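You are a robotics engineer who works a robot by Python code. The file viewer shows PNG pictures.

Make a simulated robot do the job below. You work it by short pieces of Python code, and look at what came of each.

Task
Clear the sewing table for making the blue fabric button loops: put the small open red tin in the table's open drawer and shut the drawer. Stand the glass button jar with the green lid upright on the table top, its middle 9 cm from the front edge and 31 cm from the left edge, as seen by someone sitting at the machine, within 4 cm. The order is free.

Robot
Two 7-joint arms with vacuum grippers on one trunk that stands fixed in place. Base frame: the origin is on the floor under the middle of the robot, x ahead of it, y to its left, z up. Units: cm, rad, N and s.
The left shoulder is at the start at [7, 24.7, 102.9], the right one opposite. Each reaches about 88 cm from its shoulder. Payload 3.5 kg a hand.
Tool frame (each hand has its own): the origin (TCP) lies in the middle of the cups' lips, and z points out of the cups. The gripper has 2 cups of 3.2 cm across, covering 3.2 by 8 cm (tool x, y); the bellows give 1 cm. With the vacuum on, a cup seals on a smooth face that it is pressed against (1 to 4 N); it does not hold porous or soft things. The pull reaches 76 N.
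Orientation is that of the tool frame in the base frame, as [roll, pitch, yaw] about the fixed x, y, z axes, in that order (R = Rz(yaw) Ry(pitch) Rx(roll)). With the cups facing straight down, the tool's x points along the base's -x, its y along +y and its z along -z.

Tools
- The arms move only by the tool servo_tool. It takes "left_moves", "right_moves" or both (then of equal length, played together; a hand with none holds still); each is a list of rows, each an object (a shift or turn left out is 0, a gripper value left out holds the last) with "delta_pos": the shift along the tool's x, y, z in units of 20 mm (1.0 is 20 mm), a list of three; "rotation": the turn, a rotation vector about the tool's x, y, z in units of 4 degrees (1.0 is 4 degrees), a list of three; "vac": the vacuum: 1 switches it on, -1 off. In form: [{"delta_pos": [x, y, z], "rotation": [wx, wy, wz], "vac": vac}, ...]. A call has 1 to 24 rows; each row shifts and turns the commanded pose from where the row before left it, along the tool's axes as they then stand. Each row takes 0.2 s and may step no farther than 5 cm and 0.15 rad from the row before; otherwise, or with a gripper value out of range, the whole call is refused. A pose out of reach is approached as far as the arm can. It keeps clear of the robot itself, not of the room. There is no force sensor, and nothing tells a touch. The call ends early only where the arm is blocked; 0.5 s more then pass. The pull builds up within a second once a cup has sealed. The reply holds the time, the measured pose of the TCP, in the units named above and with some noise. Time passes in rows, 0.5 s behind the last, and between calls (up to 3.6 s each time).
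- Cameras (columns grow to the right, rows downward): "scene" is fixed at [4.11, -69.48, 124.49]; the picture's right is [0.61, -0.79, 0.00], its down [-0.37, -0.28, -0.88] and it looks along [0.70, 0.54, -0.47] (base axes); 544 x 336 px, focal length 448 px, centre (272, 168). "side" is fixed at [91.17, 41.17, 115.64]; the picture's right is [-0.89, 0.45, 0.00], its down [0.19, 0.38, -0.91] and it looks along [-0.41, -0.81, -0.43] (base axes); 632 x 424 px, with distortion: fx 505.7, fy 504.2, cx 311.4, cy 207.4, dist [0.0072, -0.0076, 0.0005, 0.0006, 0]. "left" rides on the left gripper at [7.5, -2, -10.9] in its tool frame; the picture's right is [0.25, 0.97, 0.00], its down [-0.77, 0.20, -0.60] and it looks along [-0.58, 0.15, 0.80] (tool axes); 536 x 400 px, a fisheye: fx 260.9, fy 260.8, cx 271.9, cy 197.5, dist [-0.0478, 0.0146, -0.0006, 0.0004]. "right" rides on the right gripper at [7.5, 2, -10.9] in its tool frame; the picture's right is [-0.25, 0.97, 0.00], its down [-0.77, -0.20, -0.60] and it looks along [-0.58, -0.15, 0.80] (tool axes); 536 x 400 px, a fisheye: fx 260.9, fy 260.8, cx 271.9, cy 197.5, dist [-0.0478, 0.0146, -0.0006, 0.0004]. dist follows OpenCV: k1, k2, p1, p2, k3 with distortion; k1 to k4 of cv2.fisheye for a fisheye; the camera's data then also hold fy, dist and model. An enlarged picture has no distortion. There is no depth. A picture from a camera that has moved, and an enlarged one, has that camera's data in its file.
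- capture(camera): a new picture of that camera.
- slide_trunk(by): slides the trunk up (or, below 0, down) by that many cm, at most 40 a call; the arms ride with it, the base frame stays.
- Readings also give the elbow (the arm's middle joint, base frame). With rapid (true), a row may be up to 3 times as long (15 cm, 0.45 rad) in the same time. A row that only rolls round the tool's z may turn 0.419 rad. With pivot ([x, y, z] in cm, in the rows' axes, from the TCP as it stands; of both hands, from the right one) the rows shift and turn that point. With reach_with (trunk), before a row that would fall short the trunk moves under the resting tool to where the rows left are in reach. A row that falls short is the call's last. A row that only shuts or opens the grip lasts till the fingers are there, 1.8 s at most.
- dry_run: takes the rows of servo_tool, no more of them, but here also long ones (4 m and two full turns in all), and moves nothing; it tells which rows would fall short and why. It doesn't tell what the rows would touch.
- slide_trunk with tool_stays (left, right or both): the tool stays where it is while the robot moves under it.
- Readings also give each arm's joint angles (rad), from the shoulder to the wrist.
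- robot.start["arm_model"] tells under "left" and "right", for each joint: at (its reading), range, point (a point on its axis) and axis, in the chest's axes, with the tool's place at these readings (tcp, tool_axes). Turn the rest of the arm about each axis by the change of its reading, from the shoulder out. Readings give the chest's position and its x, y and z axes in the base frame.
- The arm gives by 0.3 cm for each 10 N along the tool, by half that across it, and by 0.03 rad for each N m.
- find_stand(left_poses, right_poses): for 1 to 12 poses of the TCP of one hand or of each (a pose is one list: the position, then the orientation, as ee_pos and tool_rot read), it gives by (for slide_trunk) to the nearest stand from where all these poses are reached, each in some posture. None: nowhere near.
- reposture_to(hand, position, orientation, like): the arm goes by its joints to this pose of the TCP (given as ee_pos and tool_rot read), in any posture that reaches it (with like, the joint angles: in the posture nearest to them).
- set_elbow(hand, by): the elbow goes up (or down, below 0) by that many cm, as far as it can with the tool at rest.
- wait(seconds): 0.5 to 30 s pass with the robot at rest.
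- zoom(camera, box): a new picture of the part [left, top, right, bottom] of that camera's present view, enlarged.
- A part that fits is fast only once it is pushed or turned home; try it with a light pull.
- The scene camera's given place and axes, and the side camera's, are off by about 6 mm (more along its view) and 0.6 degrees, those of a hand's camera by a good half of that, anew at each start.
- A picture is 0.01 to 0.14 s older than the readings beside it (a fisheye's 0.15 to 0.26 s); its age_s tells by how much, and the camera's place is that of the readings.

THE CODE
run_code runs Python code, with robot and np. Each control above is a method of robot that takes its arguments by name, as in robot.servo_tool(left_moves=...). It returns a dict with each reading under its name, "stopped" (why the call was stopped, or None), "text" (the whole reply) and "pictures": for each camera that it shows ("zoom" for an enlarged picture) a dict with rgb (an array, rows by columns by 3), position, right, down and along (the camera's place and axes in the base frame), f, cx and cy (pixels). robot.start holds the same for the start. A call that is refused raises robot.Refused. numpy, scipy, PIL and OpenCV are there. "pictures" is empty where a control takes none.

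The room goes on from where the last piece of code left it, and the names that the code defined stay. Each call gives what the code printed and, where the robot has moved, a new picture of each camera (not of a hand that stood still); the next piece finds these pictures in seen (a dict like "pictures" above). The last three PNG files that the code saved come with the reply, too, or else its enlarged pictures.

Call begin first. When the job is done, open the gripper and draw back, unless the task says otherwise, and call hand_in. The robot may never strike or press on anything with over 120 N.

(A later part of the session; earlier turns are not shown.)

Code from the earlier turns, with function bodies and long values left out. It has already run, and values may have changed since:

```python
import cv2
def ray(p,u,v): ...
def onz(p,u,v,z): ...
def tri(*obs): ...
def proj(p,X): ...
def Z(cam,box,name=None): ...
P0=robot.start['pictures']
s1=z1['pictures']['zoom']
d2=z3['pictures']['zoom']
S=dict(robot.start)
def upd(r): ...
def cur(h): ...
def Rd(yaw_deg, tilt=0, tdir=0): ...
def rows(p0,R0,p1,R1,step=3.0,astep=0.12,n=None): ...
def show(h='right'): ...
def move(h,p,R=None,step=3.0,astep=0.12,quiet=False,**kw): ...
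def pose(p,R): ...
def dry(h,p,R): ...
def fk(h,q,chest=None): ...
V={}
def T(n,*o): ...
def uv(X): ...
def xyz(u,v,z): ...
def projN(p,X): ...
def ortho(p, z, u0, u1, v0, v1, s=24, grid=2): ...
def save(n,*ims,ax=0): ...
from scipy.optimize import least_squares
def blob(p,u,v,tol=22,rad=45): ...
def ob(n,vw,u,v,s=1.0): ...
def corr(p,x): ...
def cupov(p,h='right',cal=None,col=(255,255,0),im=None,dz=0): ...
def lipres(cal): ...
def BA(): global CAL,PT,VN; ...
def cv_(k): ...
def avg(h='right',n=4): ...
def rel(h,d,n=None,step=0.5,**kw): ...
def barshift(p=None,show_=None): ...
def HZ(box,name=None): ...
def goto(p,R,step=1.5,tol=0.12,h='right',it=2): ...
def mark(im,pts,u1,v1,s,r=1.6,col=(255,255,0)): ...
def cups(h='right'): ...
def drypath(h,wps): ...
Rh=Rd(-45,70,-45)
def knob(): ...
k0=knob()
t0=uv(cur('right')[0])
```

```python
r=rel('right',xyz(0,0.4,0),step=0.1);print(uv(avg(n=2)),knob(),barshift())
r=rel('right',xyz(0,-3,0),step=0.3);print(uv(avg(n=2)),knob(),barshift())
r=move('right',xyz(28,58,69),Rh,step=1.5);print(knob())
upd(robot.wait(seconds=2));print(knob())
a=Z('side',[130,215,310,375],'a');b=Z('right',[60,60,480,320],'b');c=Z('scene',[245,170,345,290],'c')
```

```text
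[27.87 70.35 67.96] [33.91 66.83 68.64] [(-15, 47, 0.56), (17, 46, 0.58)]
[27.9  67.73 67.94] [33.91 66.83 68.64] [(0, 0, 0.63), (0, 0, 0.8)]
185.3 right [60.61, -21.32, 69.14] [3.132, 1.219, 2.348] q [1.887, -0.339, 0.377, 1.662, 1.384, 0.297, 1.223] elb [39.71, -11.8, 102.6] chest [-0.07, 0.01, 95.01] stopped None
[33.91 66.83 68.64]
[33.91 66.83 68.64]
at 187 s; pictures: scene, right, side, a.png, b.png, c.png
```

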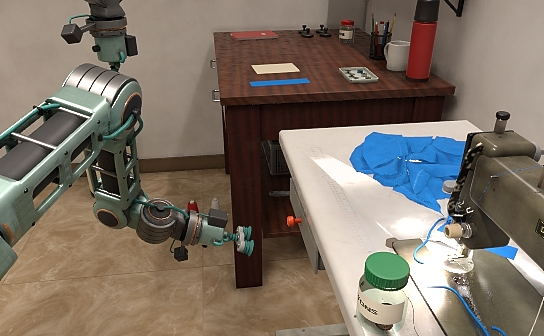

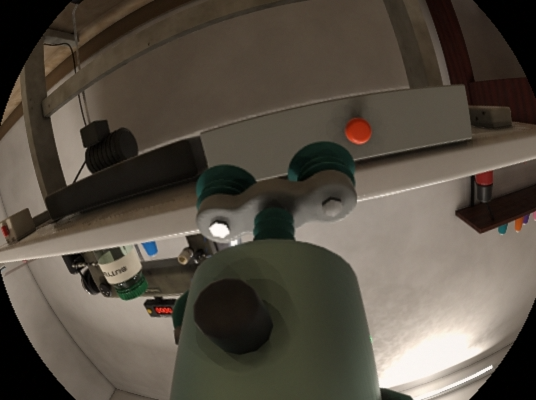

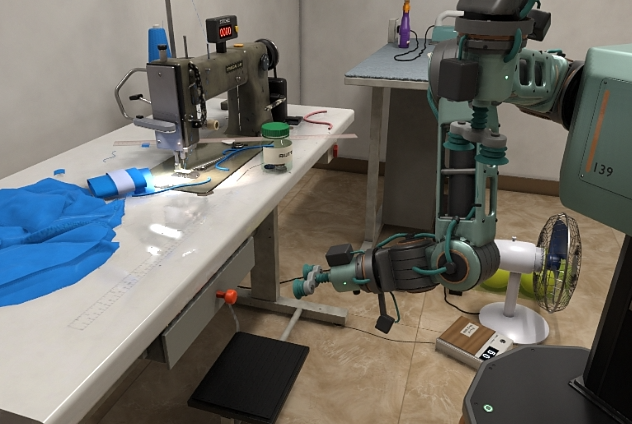

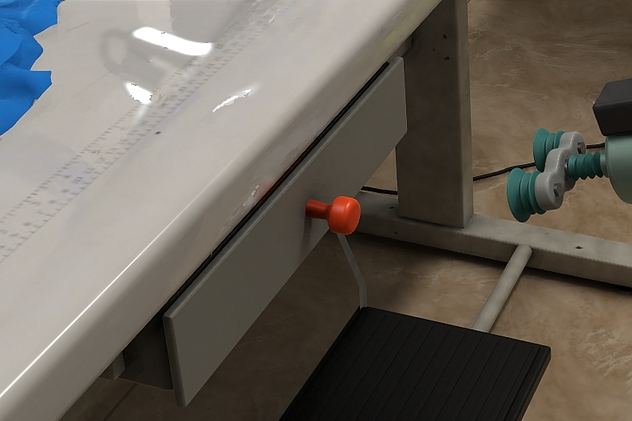

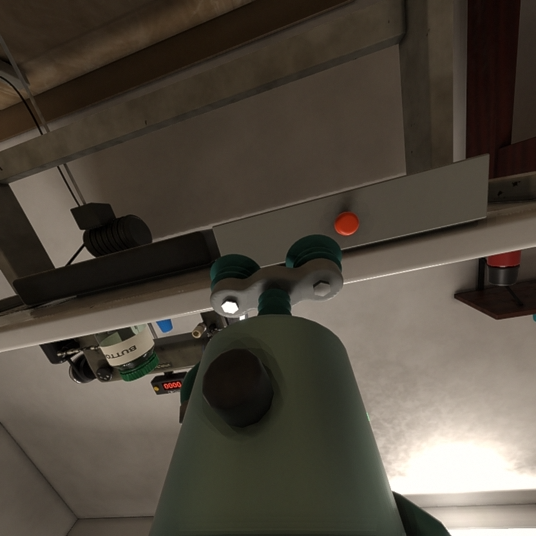

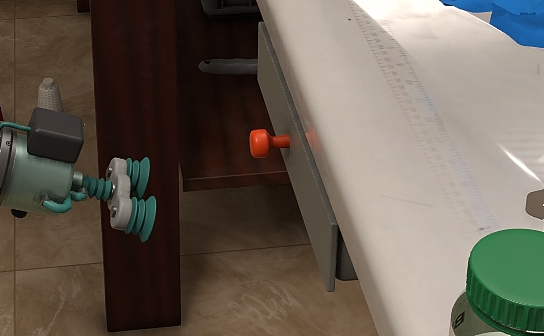

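```python
r=move('right',xyz(28,56,77),Rh,step=2)
r=move('right',xyz(28,54,84),Rd(-45,30,-45),step=2,astep=0.08)
r=move('right',xyz(22,58,88),Rd(-45),step=2,astep=0.08)
r=upd(robot.slide_trunk(by=9));show()
r=move('right',xyz(-1,68,95),Rd(-45),step=2)
avg()
V['j1']=corr(robot.capture(camera='right')['pictures']['right'],CAL['right'])
V['j1z']=HZ([130,40,420,260],'a')
V['jsc']=corr(Z('scene',[335,240,435,336],'b'),CAL['scene']);V['jsd']=corr(Z('side',[235,112,325,182],'c'),CAL['side'])
```

```text
188.8 right [59.33, -19.72, 76.91] [3.136, 1.224, 2.353] q [2.112, -0.346, 0.475, 1.805, 1.388, 0.195, 1.192] elb [36.87, -11.46, 109.62] chest [0.06, 0.05, 94.87] stopped None
191.1 right [57.97, -18.37, 84.13] [-3.139, 0.521, 2.362] q [2.405, 0.093, 0.716, 1.782, 1.08, -0.286, 0.649] elb [32.79, -25.75, 119.9] chest [0.07, 0.04, 94.87] stopped None
193.0 right [56.77, -25.51, 87.95] [3.138, 0.002, 2.354] q [2.449, 0.37, 0.632, 1.583, 1.028, -0.791, 0.26] elb [30.48, -35.72, 119.19] chest [0.08, 0.08, 94.87] stopped None
194.6 right [56.72, -25.52, 96.83] [3.138, 0.003, 2.354] q [2.438, 0.377, 0.651, 1.578, 1.049, -0.78, 0.251] elb [30.91, -36.35, 128.29] chest [0.1, 0.04, 103.94] stopped None
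197.7 right [47.35, -48.82, 95.21] [3.141, 0.0, 2.352] q [2.733, 0.768, 0.227, 1.7, 1.138, -0.672, -0.236] elb [20.0, -48.97, 126.49] chest [-0.01, 0.05, 103.81] stopped None
at 200 s; pictures: scene, right, left, side, a.png, b.png, c.png
```

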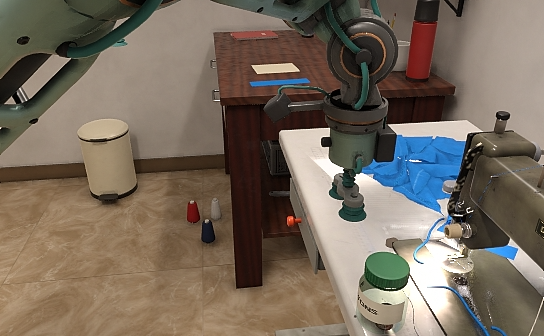

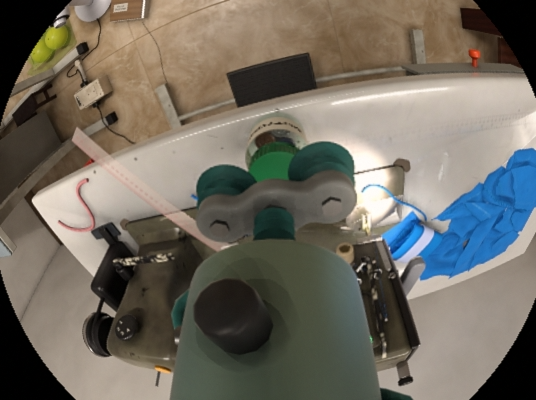

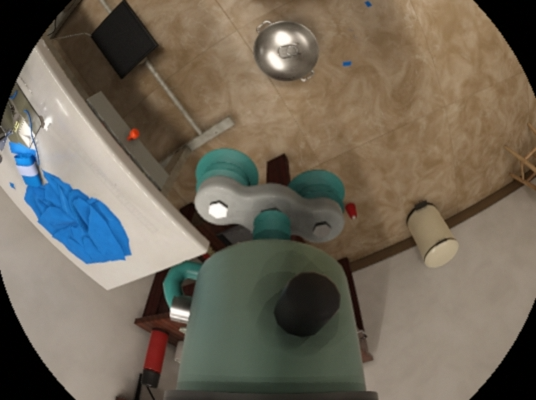

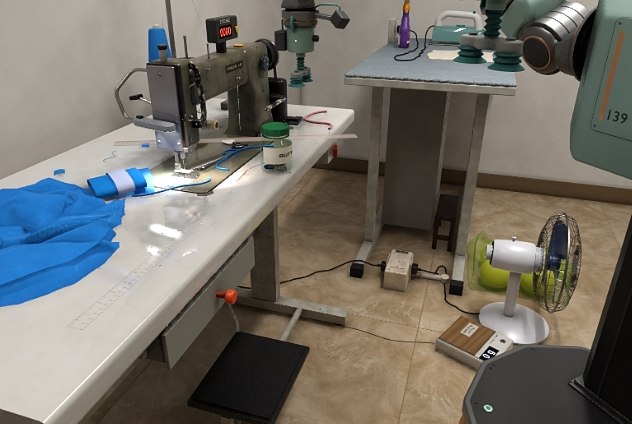

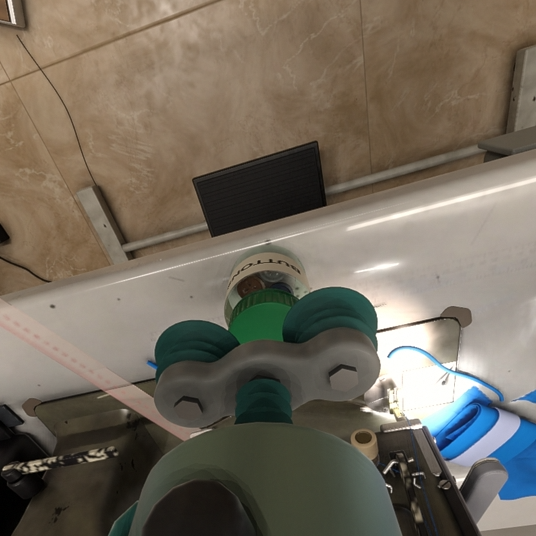

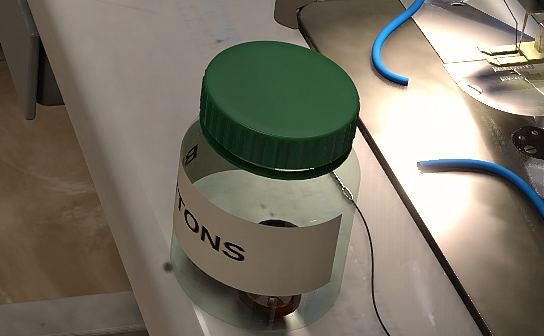

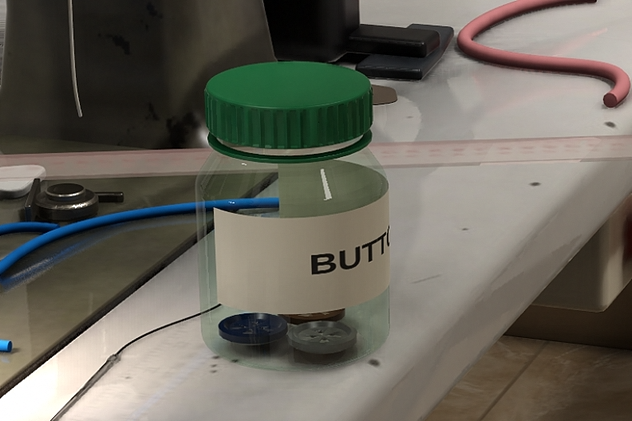

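```python
js,jd,jh=V['jsc'],V['jsd'],V['j1z']
rim_s=[(203,85),(215,58),(245,43),(280,42),(320,53),(350,78),(359,105),(345,128),(310,138),(270,136),(230,119),(208,99)]
rim_d=[(206,88),(225,72),(260,63),(290,61),(330,65),(360,75),(371,88),(355,102),(320,108),(285,109),(245,106),(215,97)]
rim_h=[(232,322),(243,309),(262,304),(280,305)]
def res(x):
    r=[]
    for p,L in((js,rim_s),(jd,rim_d),(jh,rim_h)):
        for u,v in L: r.append(np.linalg.norm(onz(p,u,v,x[2])[:2]-x[:2])-x[3])
    return r
s=least_squares(res,[51,-53.5,85.7,2.7]);LID=s.x;print(LID,uv(LID[:3]),np.round(s.fun,2))
d2c=corr(d2,CAL['side']);s1c=corr(s1,CAL['scene'])
X,e=tri((jh,363,437),(d2c,77,146),(s1c,446,181));print('tension knob',X,uv(X),e)
X,e=tri((jh,116,452),(d2c,236,94));print('lever',X,uv(X),e)
X,e=tri((jh,447,309),(s1c,357,195));print('plate corner',X,uv(X),e)
save('a',ortho(cv_('C'),75.3,36,74,64,84,s=22),ortho(corr(V['r2'],CAL['right']),75.3,36,74,64,84,s=22))
save('b',ortho(corr(P0['scene'],CAL['scene']),75.6,20,74,64,130,s=12,grid=4))
save('c',ortho(V['j1'],76,-20,46,64,100,s=14))
```

```text
[ 50.89 -53.49  85.61   2.85] [-1.84 73.81 85.61] [ 0.08 -0.03  0.    0.01  0.05 -0.04 -0.04 -0.03 -0.12 -0.06 -0.01  0.09 -0.03 -0.05  0.14  0.17 -0.01 -0.1   0.07  0.32  0.18  0.02 -0.02 -0.05
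  0.1   0.04 -0.26 -0.42]
tension knob [ 62.15 -57.59  86.27] [ 3.22 84.67 86.27] [0.15, 0.12, 0.14]
lever [ 45.3  -72.64  84.23] [-19.33  83.4   84.23] [0.02, 0.02]
plate corner [ 65.58 -47.55  77.91] [12.74 79.99 77.91] [0.22, 0.22]
at 200 s; pictures: a.png, b.png, c.png
```

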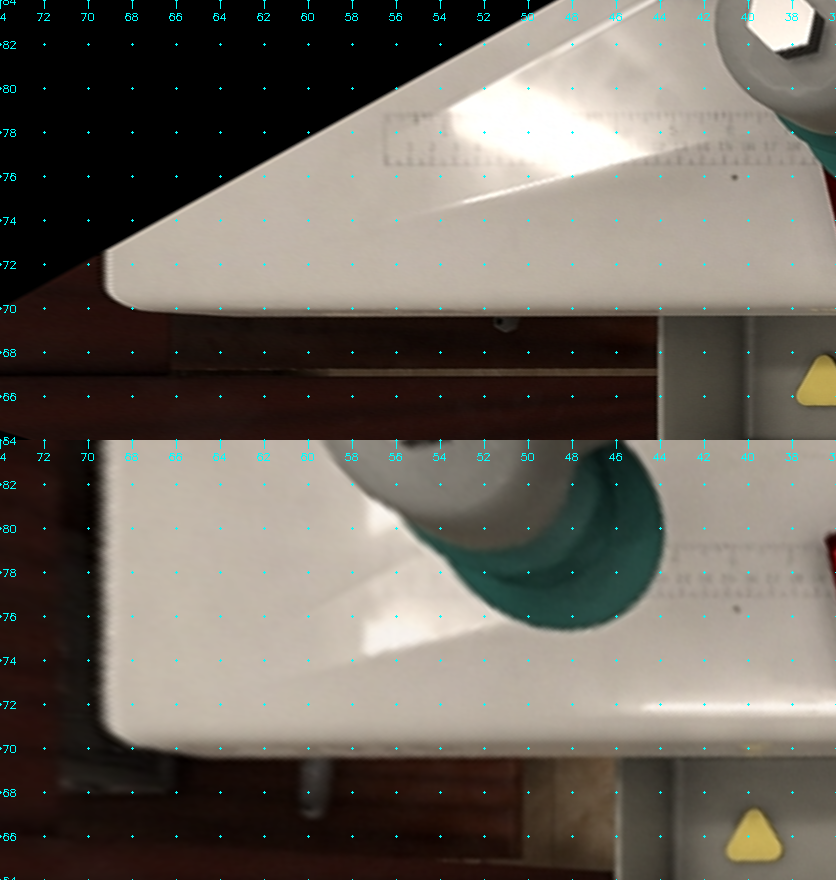

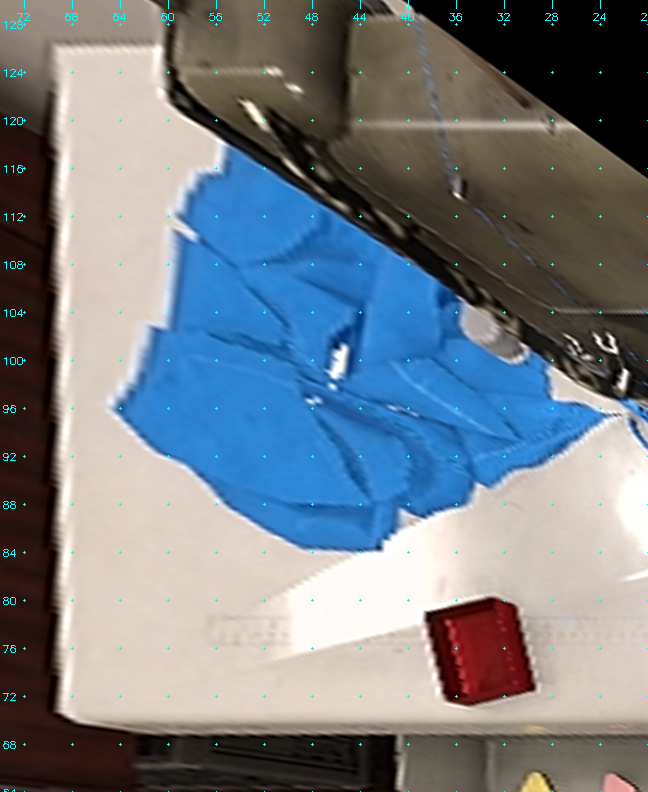

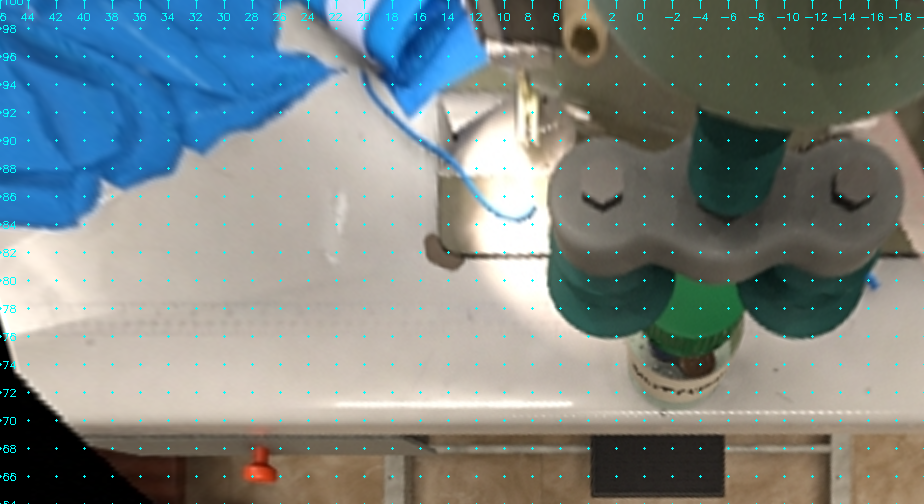

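```python
GOAL=xyz(38.5,78.8,76);print(GOAL)
r=upd(robot.set_elbow(hand='right',by=6));show()
Rj=Rd(60)
def tcp_for(cup,R): return np.array(cup)-R.apply([0,-2.4,0])
pj=tcp_for([LID[0],LID[1],85.6],Rj);print(pj)
r=move('right',pj+[0,0,9],Rj,astep=0.12)
goto(pj+[0,0,4.5],Rj,step=1,it=1)
p=HZ([120,70,380,290],'a');V['j2z']=p
save('b',mark(ortho(p,85.6,-10,6,65,81,s=36),cups(),6,81,36))
c=Z('scene',[320,190,450,336],'c')
```

```text
[ 82.94 -28.5   76.  ]
200.8 right [47.39, -48.76, 95.14] [-3.139, 0.001, 2.353] q [2.772, 0.456, -0.206, 1.773, 0.508, -0.822, 0.026] elb [21.48, -41.06, 132.6] chest [-0.06, 0.1, 103.99] stopped None
[ 48.82 -52.29  85.6 ]
204.5 right [48.81, -52.26, 94.82] [-3.142, 0.003, -2.086] q [2.637, 0.293, -0.529, 1.67, -0.044, -0.895, -1.618] elb [25.63, -36.48, 132.17] chest [-0.07, 0.15, 103.94] stopped None
at [-2.48 71.58 90.28] [ 48.86 -52.37  90.28] [3.1415, 0.001, -2.098] err [ 0.04 -0.08  0.18]
at 209 s; pictures: scene, right, side, a.png, b.png, c.png
```

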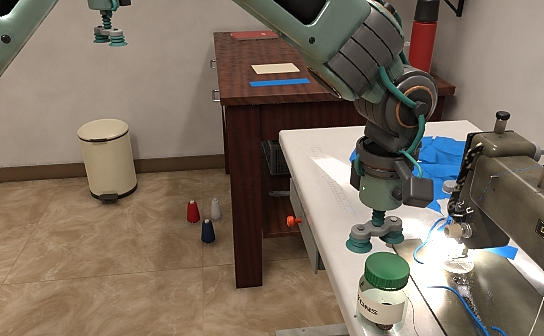

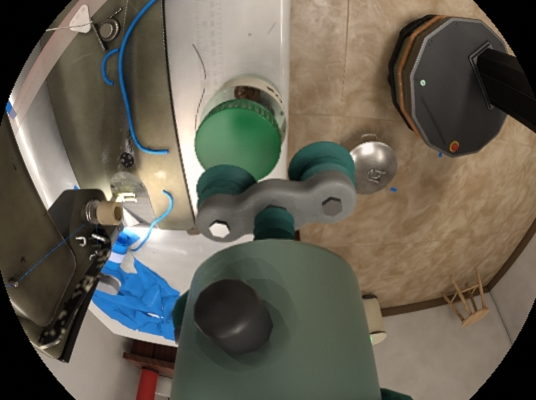

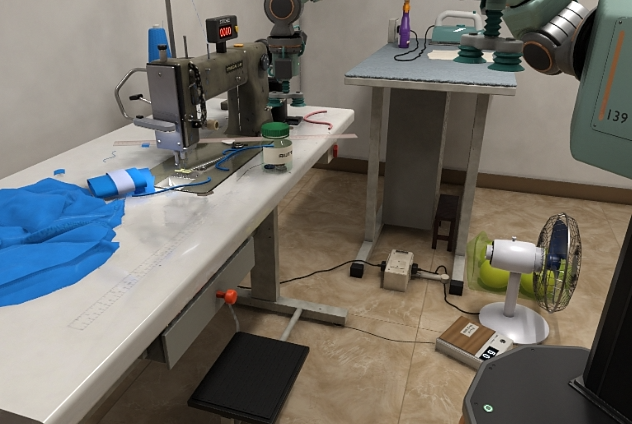

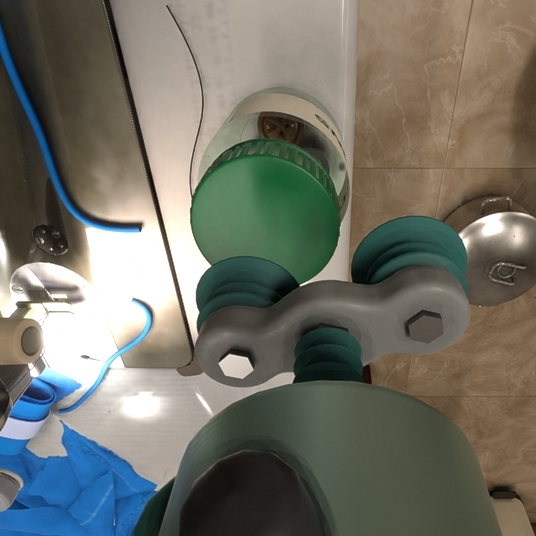

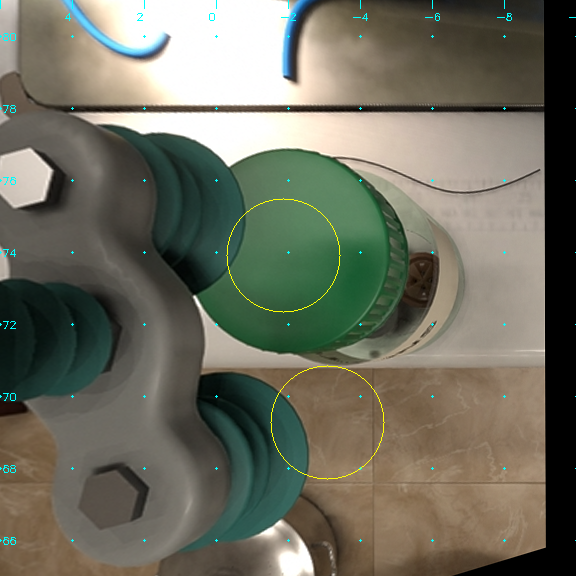

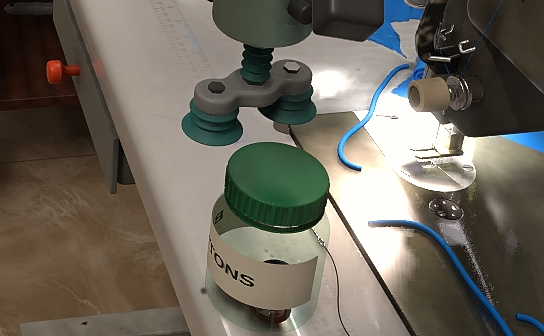

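```python
pj=tcp_for(xyz(-1.95,73.9,85.6),Rj)
r=move('right',pj+[0,0,0.9],Rj,step=0.4,quiet=True);print(avg(),barshift())
a0=Z('scene',[335,225,435,336])
r=move('right',pj+[0,0,-0.3],Rj,step=0.12,quiet=True);print(avg(),S['right_tool_rot'],barshift())
a1=Z('scene',[335,225,435,336])
r=upd(robot.servo_tool(right_moves=[{'vac':1}]+[{}]*7));print(avg(),S['right_tool_rot'],barshift(show_='b'))
a2=Z('scene',[335,225,435,336])
save('a',a0['rgb'][:,130:420],a1['rgb'][:,130:420],a2['rgb'][:,130:420],ax=1)
c=Z('side',[235,102,325,182],'c')
```

```text
[ 48.97 -52.62  86.36] [(0, 0, 0.79), (0, 0, 0.86)]
[ 48.88 -52.4   85.28] [3.138, -0.005, -2.089] [(-2, 19, 0.68), (5, 4, 0.84)]
[ 48.9  -52.39  85.25] [-3.116, -0.005, -2.09] [(-2, 18, 0.69), (5, 4, 0.83)]
at 222 s; pictures: scene, right, side, b.png, a.png, c.png
```

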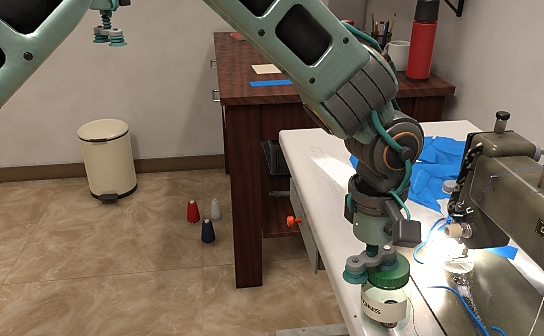

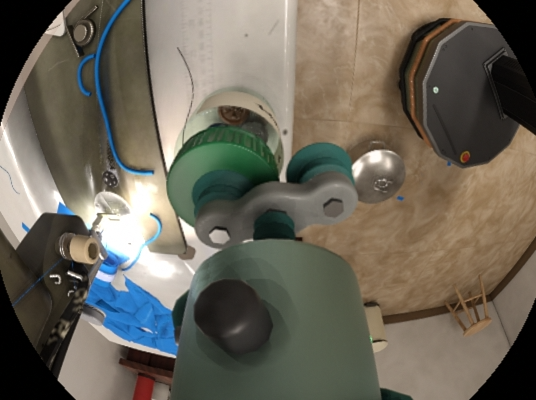

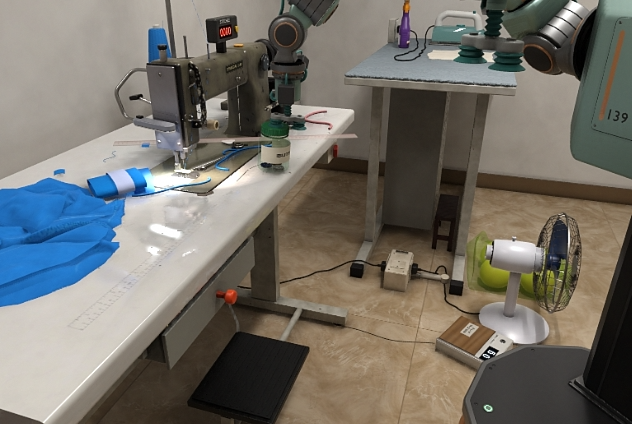

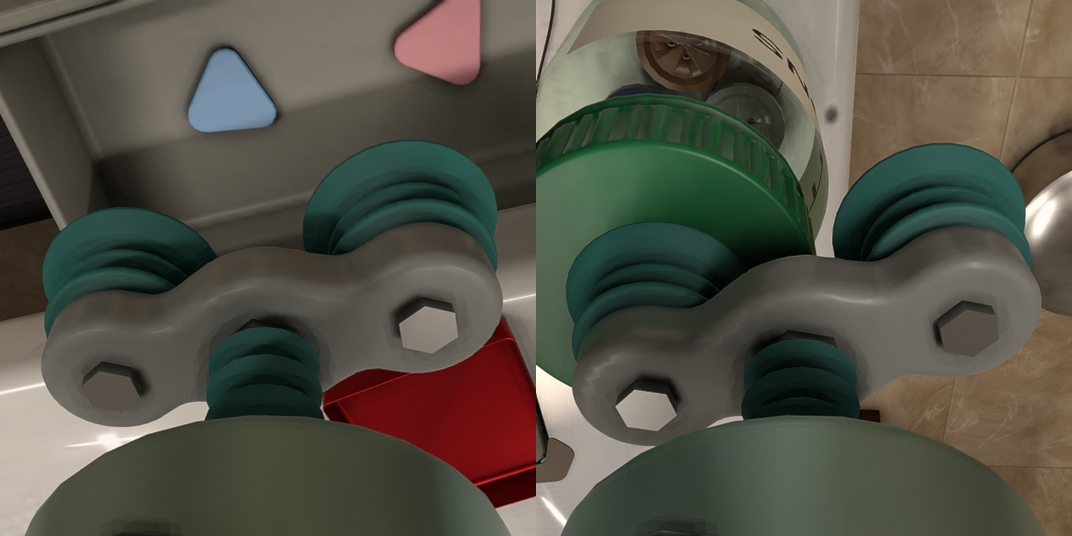

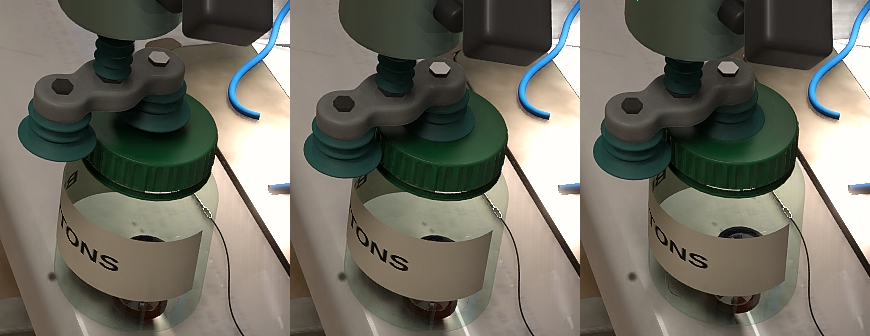

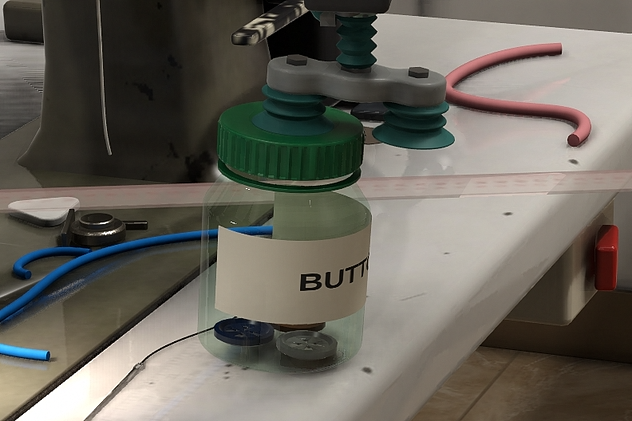

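```python
r=rel('right',[0,0,1.3],step=0.12);print(avg(),S['right_tool_rot'],barshift(show_='b'))
a3=Z('scene',[335,225,435,336])
save('a',a0['rgb'][:,130:420],a2['rgb'][:,130:420],a3['rgb'][:,130:420],ax=1)
c=Z('side',[235,102,325,182],'c')
```

```text
[ 48.81 -52.31  86.66] [-3.139, -0.006, -2.089] [(0, 13, 0.72), (3, -1, 0.83)]
at 227 s; pictures: scene, right, side, b.png, a.png, c.png
```

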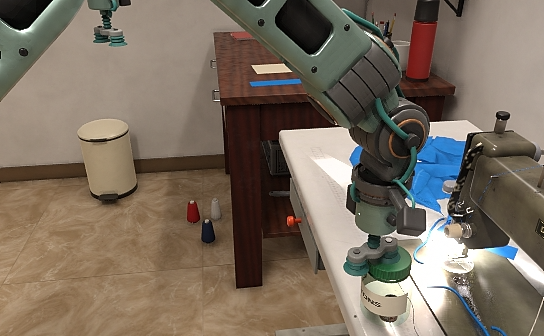

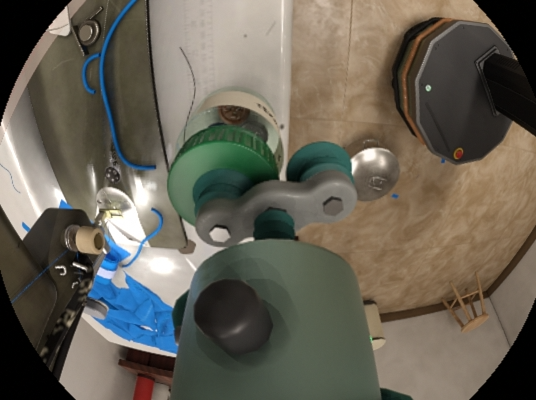

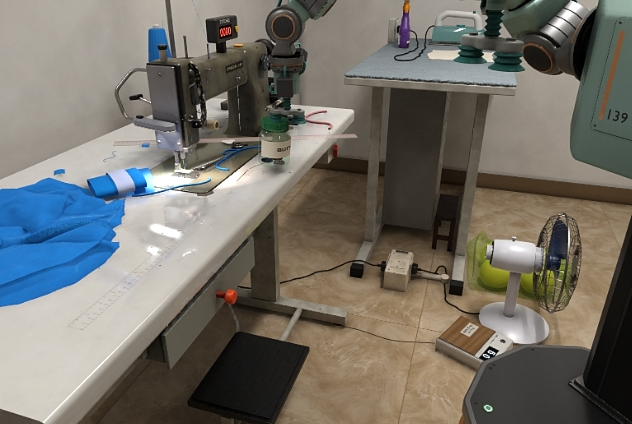

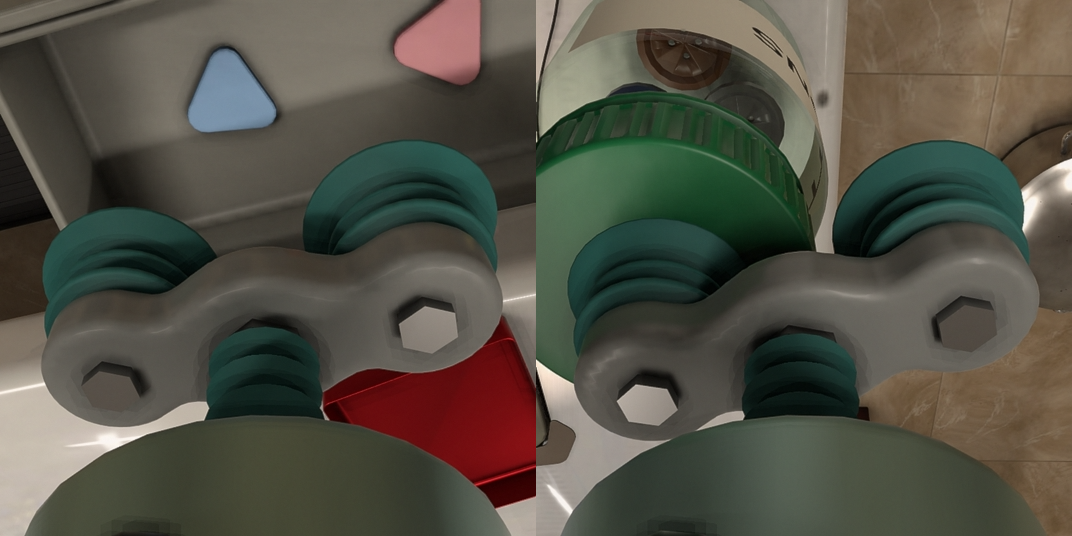

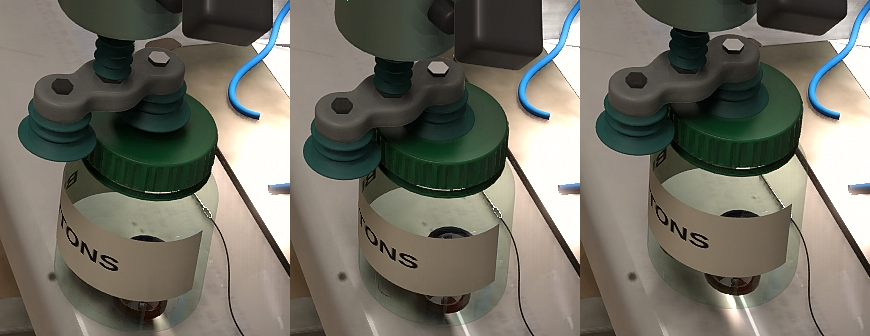

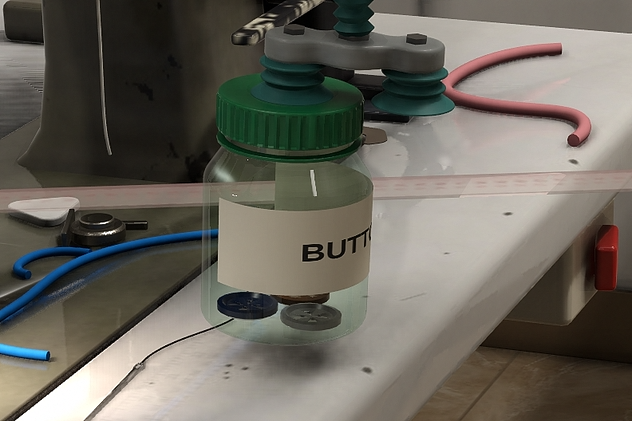

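```python
Rk=Rd(87)
wp=[(pj+[0,0,2.5],Rj),(tcp_for(xyz(16,74.3,88.1),Rd(70)),Rd(70)),(np.array([72.5,-29.5,88.0]),Rk),(np.array([74.8,-28.2,87.0]),Rk),(np.array([74.8,-28.2,85.4]),Rk)]
drypath('right',wp)
r=move('right',*wp[0],step=0.3)
r=move('right',*wp[1],step=0.8,astep=0.03)
print(barshift())
```

```text
7 every row is in reach
228.1 right [48.94, -52.32, 88.02] [3.14, -0.003, -2.097] q [2.527, 0.344, -0.492, 1.7, -0.038, -0.75, -1.609] elb [28.29, -38.14, 129.28] chest [-0.08, 0.16, 103.96] stopped None
232.9 right [61.58, -40.49, 88.13] [-3.141, 0.009, -1.92] q [2.32, 0.199, -0.223, 1.4, -0.065, -0.901, -1.468] elb [34.78, -32.17, 125.51] chest [-0.07, 0.16, 103.96] stopped None
[(1, 8, 0.77), (2, -5, 0.82)]
at 233 s; pictures: scene, right, side, 605_zoom.png
```

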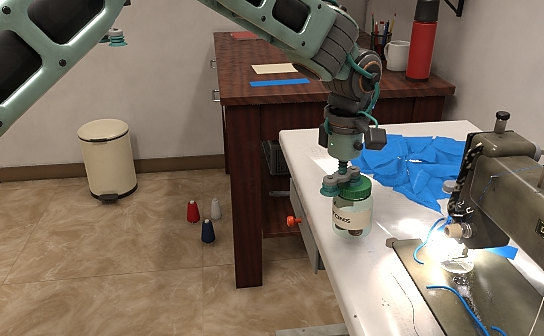

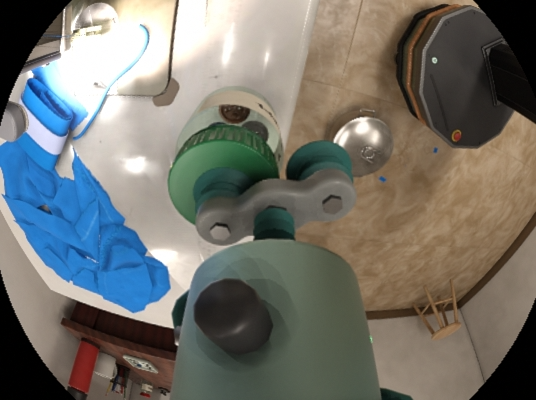

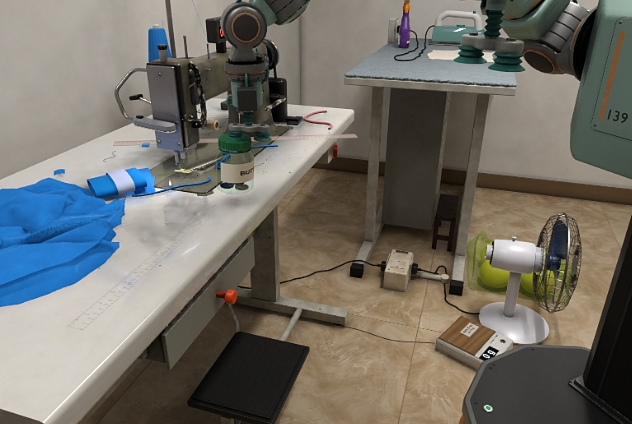

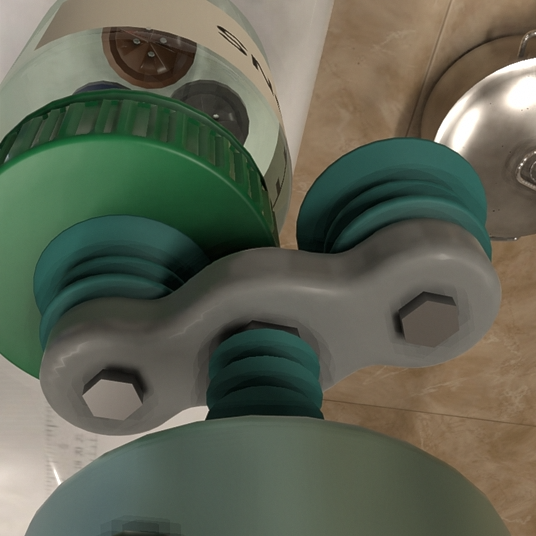

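```python
r=move('right',*wp[2],step=0.8,astep=0.03)
r=move('right',np.array([74.8,-28.2,86.6]),Rk,step=0.25);print(avg(),barshift())
a=Z('scene',[280,120,400,220],'a');c=Z('side',[130,150,260,270],'c')
```

```text
237.8 right [72.46, -29.53, 87.95] [3.133, -0.002, -1.623] q [2.011, 0.061, -0.082, 0.812, -0.129, -1.204, -1.489] elb [40.7, -27.14, 116.21] chest [-0.07, 0.15, 103.96] stopped None
241.4 right [74.79, -28.29, 86.73] [-3.139, -0.004, -1.624] q [1.892, 0.051, -0.054, 0.607, -0.112, -1.278, -1.475] elb [42.02, -26.63, 112.29] chest [-0.07, 0.15, 103.96] stopped None
[ 74.79 -28.29  86.72] [(3, 2, 0.85), (0, -11, 0.76)]
at 243 s; pictures: scene, right, side, a.png, c.png
```

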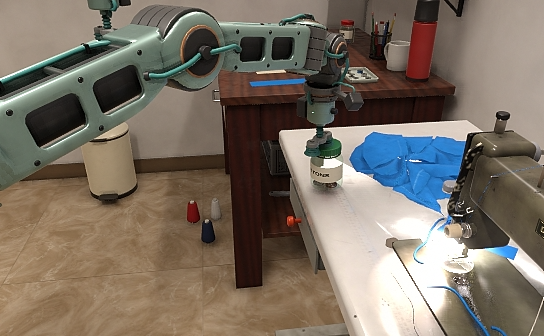

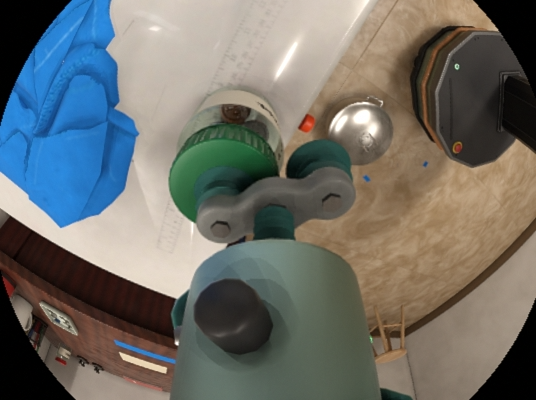

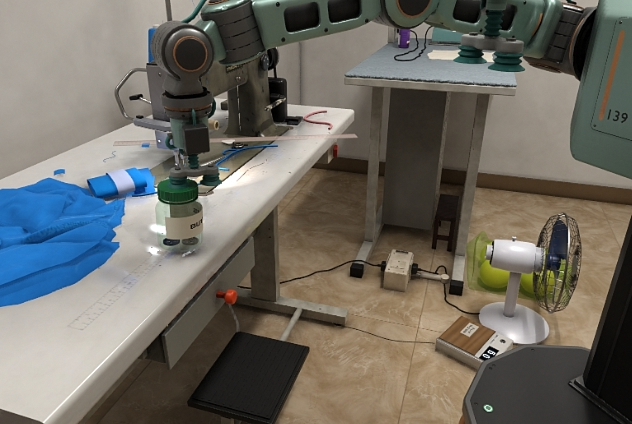

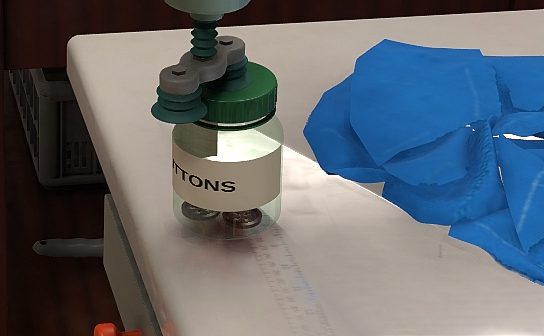

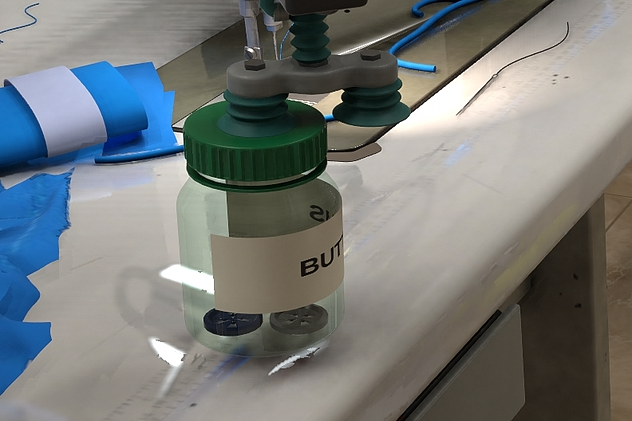

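```python
r=rel('right',[0.15,0,85.6-cur('right')[0][2]],step=0.1);print(avg(),S['right_tool_rot'],barshift())
c0=Z('side',[130,150,260,270])
r=rel('right',[0,0,-0.15],step=0.05);print(avg(),S['right_tool_rot'],barshift())
c1=Z('side',[130,150,260,270])
save('a',c['rgb'][:,130:440],c0['rgb'][:,130:440],c1['rgb'][:,130:440],ax=1)
```

```text
[ 74.84 -28.21  85.58] [-3.137, -0.002, -1.624] [(3, 2, 0.85), (0, -10, 0.77)]
[ 74.84 -28.26  85.71] [-3.138, -0.004, -1.624] [(3, 4, 0.84), (1, -8, 0.77)]
at 251 s; pictures: scene, right, side, a.png
```

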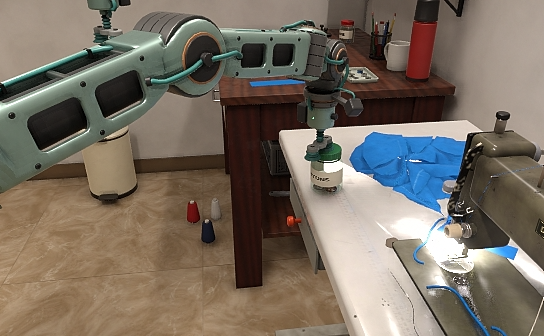

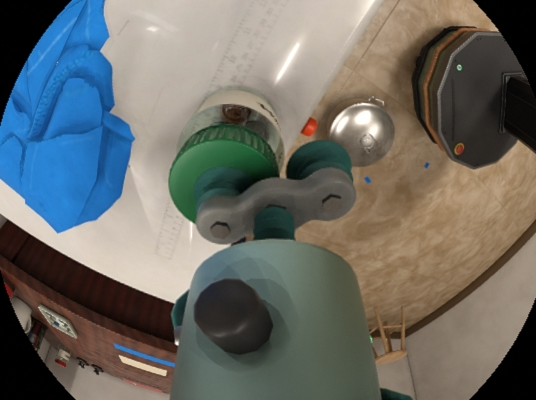

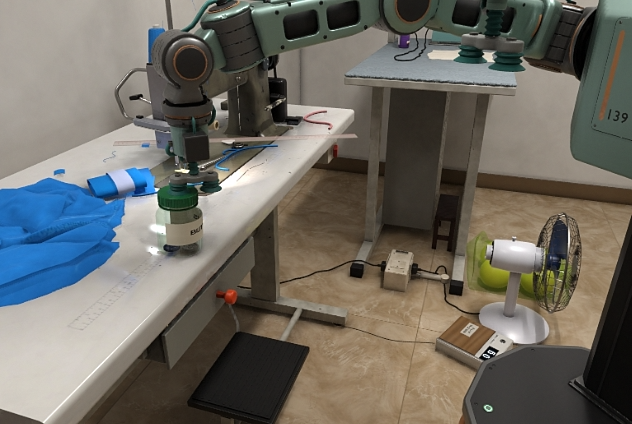

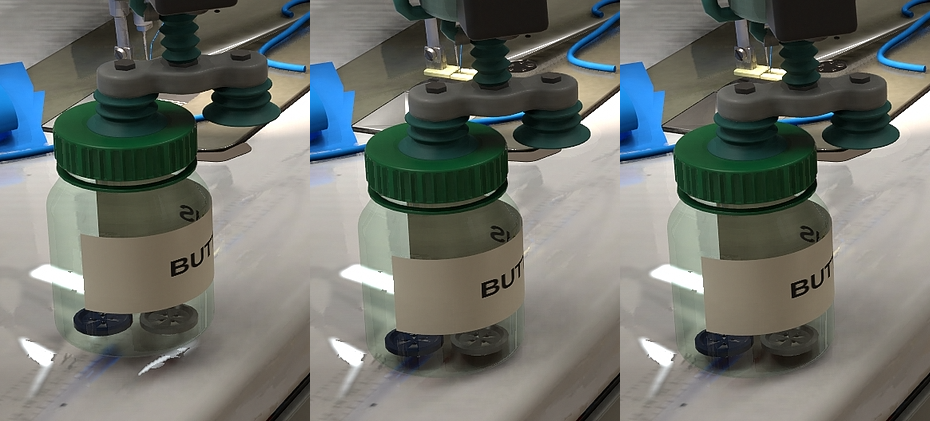

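```python
r=upd(robot.servo_tool(right_moves=[{'vac':-1}]+[{}]*8))
c2=Z('side',[130,150,260,270])
r=rel('right',[0,0,2.0],step=0.2);print(avg(),barshift())
r=move('right',np.array([74,-28.2,92]),Rk,step=1)
avg()
c3=Z('side',[130,150,260,270])
save('a',c1['rgb'][:,130:440],c2['rgb'][:,130:440],c3['rgb'][:,130:440],ax=1)
p=HZ([110,40,380,270],'b')
save('c',ortho(p,85.6,26,46,66,86,s=30))
```

```text
[ 74.75 -28.21  87.43] [(0, 0, 0.92), (0, 0, 0.81)]
260.3 right [74.12, -28.17, 91.96] [-3.139, 0.002, -1.621] q [1.981, 0.056, -0.052, 0.634, -0.133, -1.344, -1.461] elb [40.79, -26.83, 115.54] chest [-0.07, 0.16, 103.96] stopped None
at 262 s; pictures: scene, right, side, a.png, b.png, c.png
```

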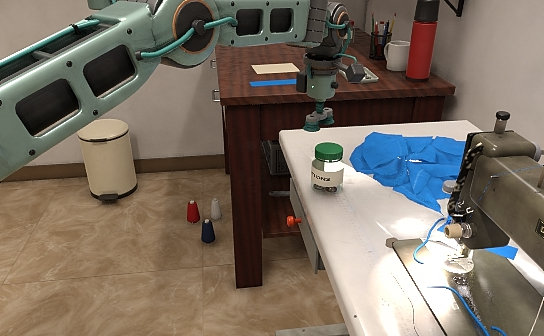

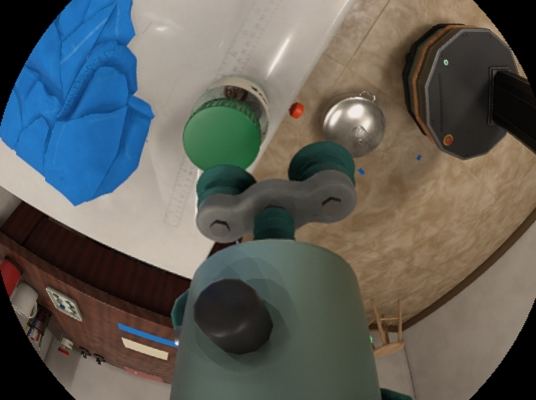

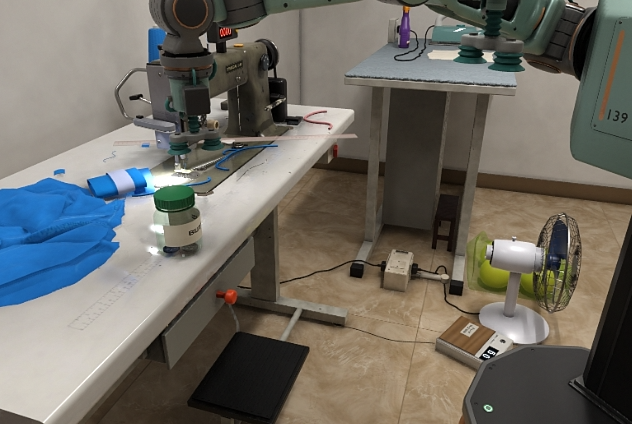

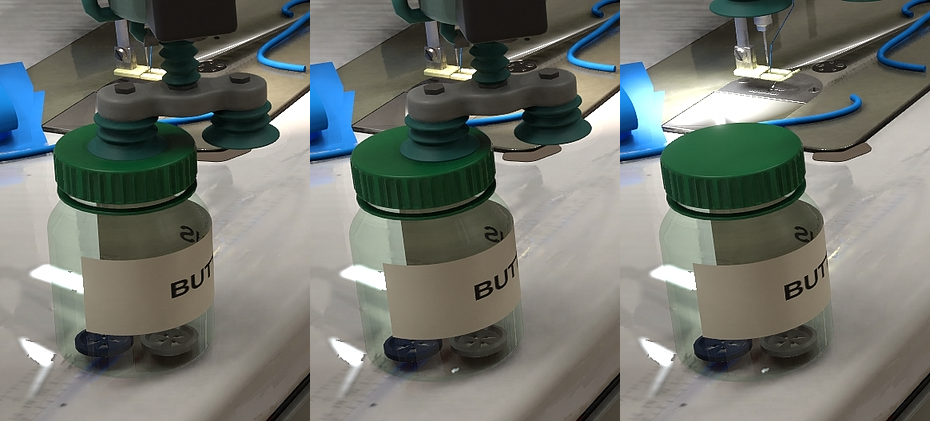

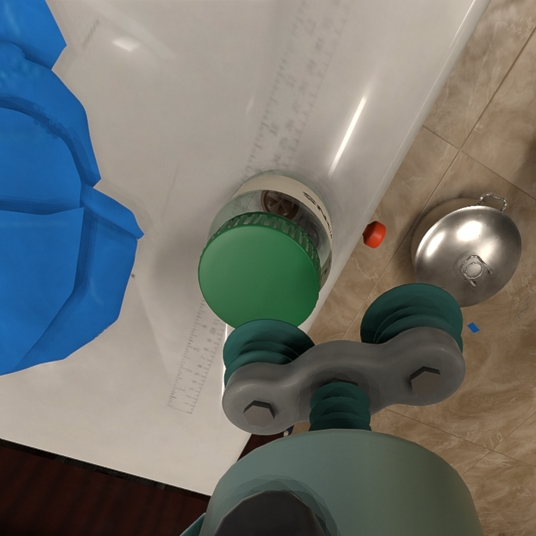

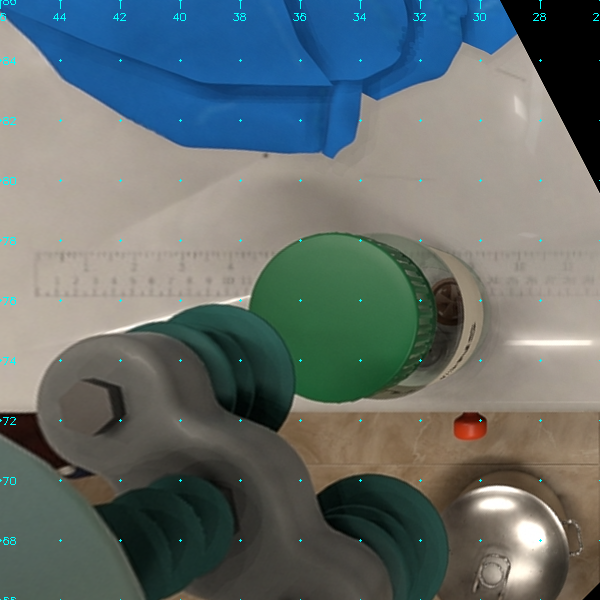

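```python
Rq=Rd(0,55,0)
wp=[(np.array([66,-28.6,93]),Rd(45)),(np.array([65,-28.6,92]),Rd(0,20,0)),(np.array([67,-28.6,86]),Rq),(np.array([70.5,-28.6,78.1]),Rq),(np.array([80,-28.6,78.1]),Rq)]
drypath('right',wp)
for w in wp[:3]: r=move('right',*w,step=2,astep=0.09)
goto(*wp[3],step=1,it=1)
a=Z('scene',[250,120,390,230],'a');c=Z('side',[130,150,300,290],'c')
```

```text
12 every row is in reach
264.6 right [65.92, -28.72, 92.98] [-3.139, -0.002, -2.353] q [2.309, 0.093, 0.077, 1.246, 0.248, -1.051, -1.021] elb [35.41, -27.49, 125.35] chest [-0.04, 0.01, 103.79] stopped None
267.0 right [65.07, -28.46, 92.06] [3.134, 0.351, 3.135] q [2.438, 0.288, 0.288, 1.611, 0.435, -0.459, -0.3] elb [31.55, -33.89, 128.11] chest [-0.05, 0.0, 103.79] stopped None
268.9 right [66.88, -28.57, 85.89] [3.14, 0.959, 3.139] q [2.293, 0.417, 0.271, 1.908, 0.197, 0.548, -0.361] elb [33.72, -38.27, 123.66] chest [0.04, -0.05, 104.0] stopped None
at [29.6  70.05 78.19] [ 70.46 -28.6   78.19] [3.138, 0.959, 3.139] err [-0.04 -0.    0.09]
at 273 s; pictures: scene, right, side, a.png, c.png
```

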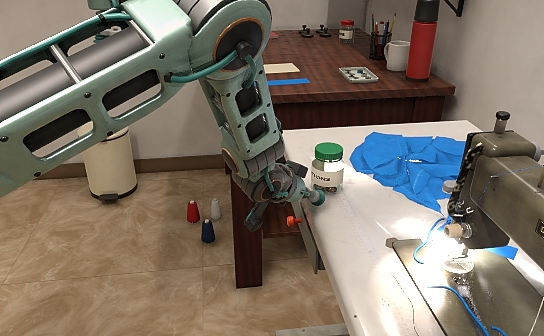

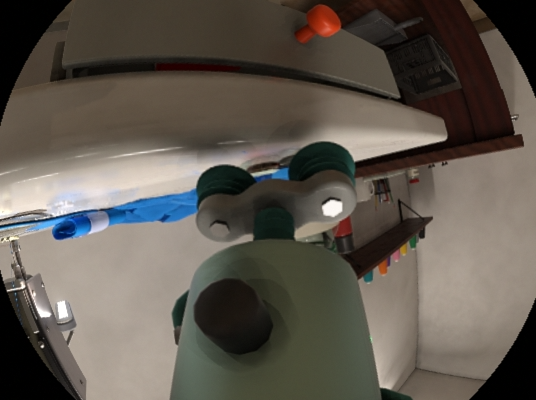

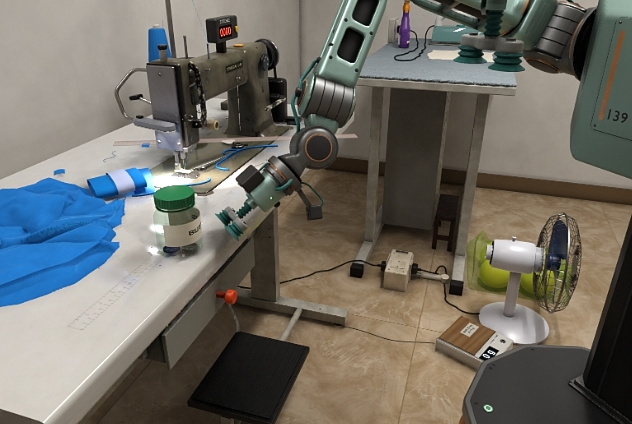

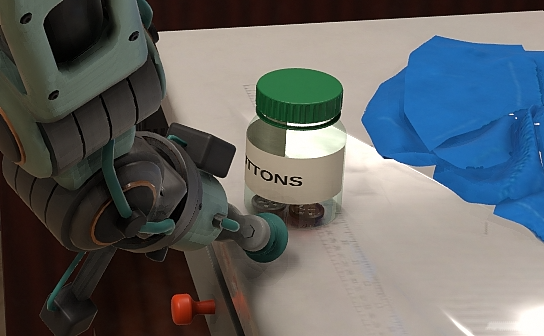

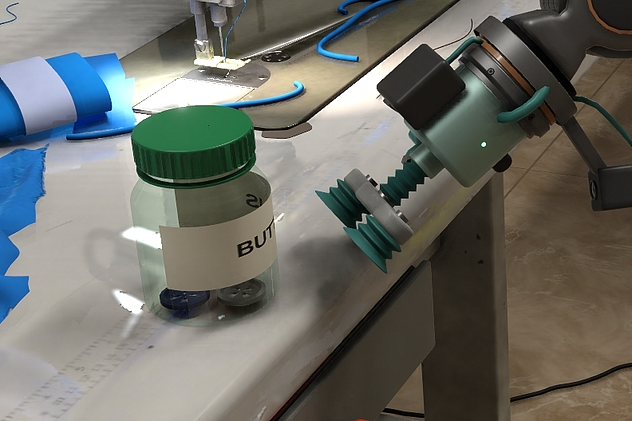

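```python
def lidpos():
    out=[];obs_=[]
    for cam,box in(('side',[110,160,240,260]),('scene',[290,115,400,195])):
        p=corr(Z(cam,box),CAL[cam]);im=p['rgb'].astype(int)
        m=(im[...,1]>1.6*im[...,0])&(im[...,1]>1.45*im[...,2])&(im[...,1]>25)
        n,l,st,ce=cv2.connectedComponentsWithStats(m.astype('u1'));i=1+np.argmax(st[1:,4])
        x,y,w,h,_=st[i];obs_.append((p,x+w/2-.5,y+h/2-.5))
    return tri(*obs_)
L0,e=lidpos();print(L0,uv(L0),e)
r=move('right',[73.5,-28.6,78.05],Rq,step=0.4,quiet=True)
r=move('right',[76.3,-28.6,78.05],Rq,step=0.14);L1,e=lidpos();print(L1,uv(L1),L1-L0,e,barshift())
c=Z('side',[120,150,290,290],'c')
```

```text
[ 77.87 -28.58  84.56] [34.85 75.27 84.56] [0.03, 0.03]
279.3 right [76.25, -28.76, 77.89] [-3.141, 0.957, 3.141] q [1.963, 0.314, 0.297, 1.445, 0.096, 0.408, -0.382] elb [39.75, -35.1, 114.33] chest [0.03, -0.05, 104.0] stopped None
[ 79.85 -28.66  84.57] [36.2  76.73 84.57] [ 1.98 -0.08  0.01] [0.03, 0.03] [(-2, 2, 0.71), (1, 2, 0.88)]
at 279 s; pictures: scene, right, side, c.png
```

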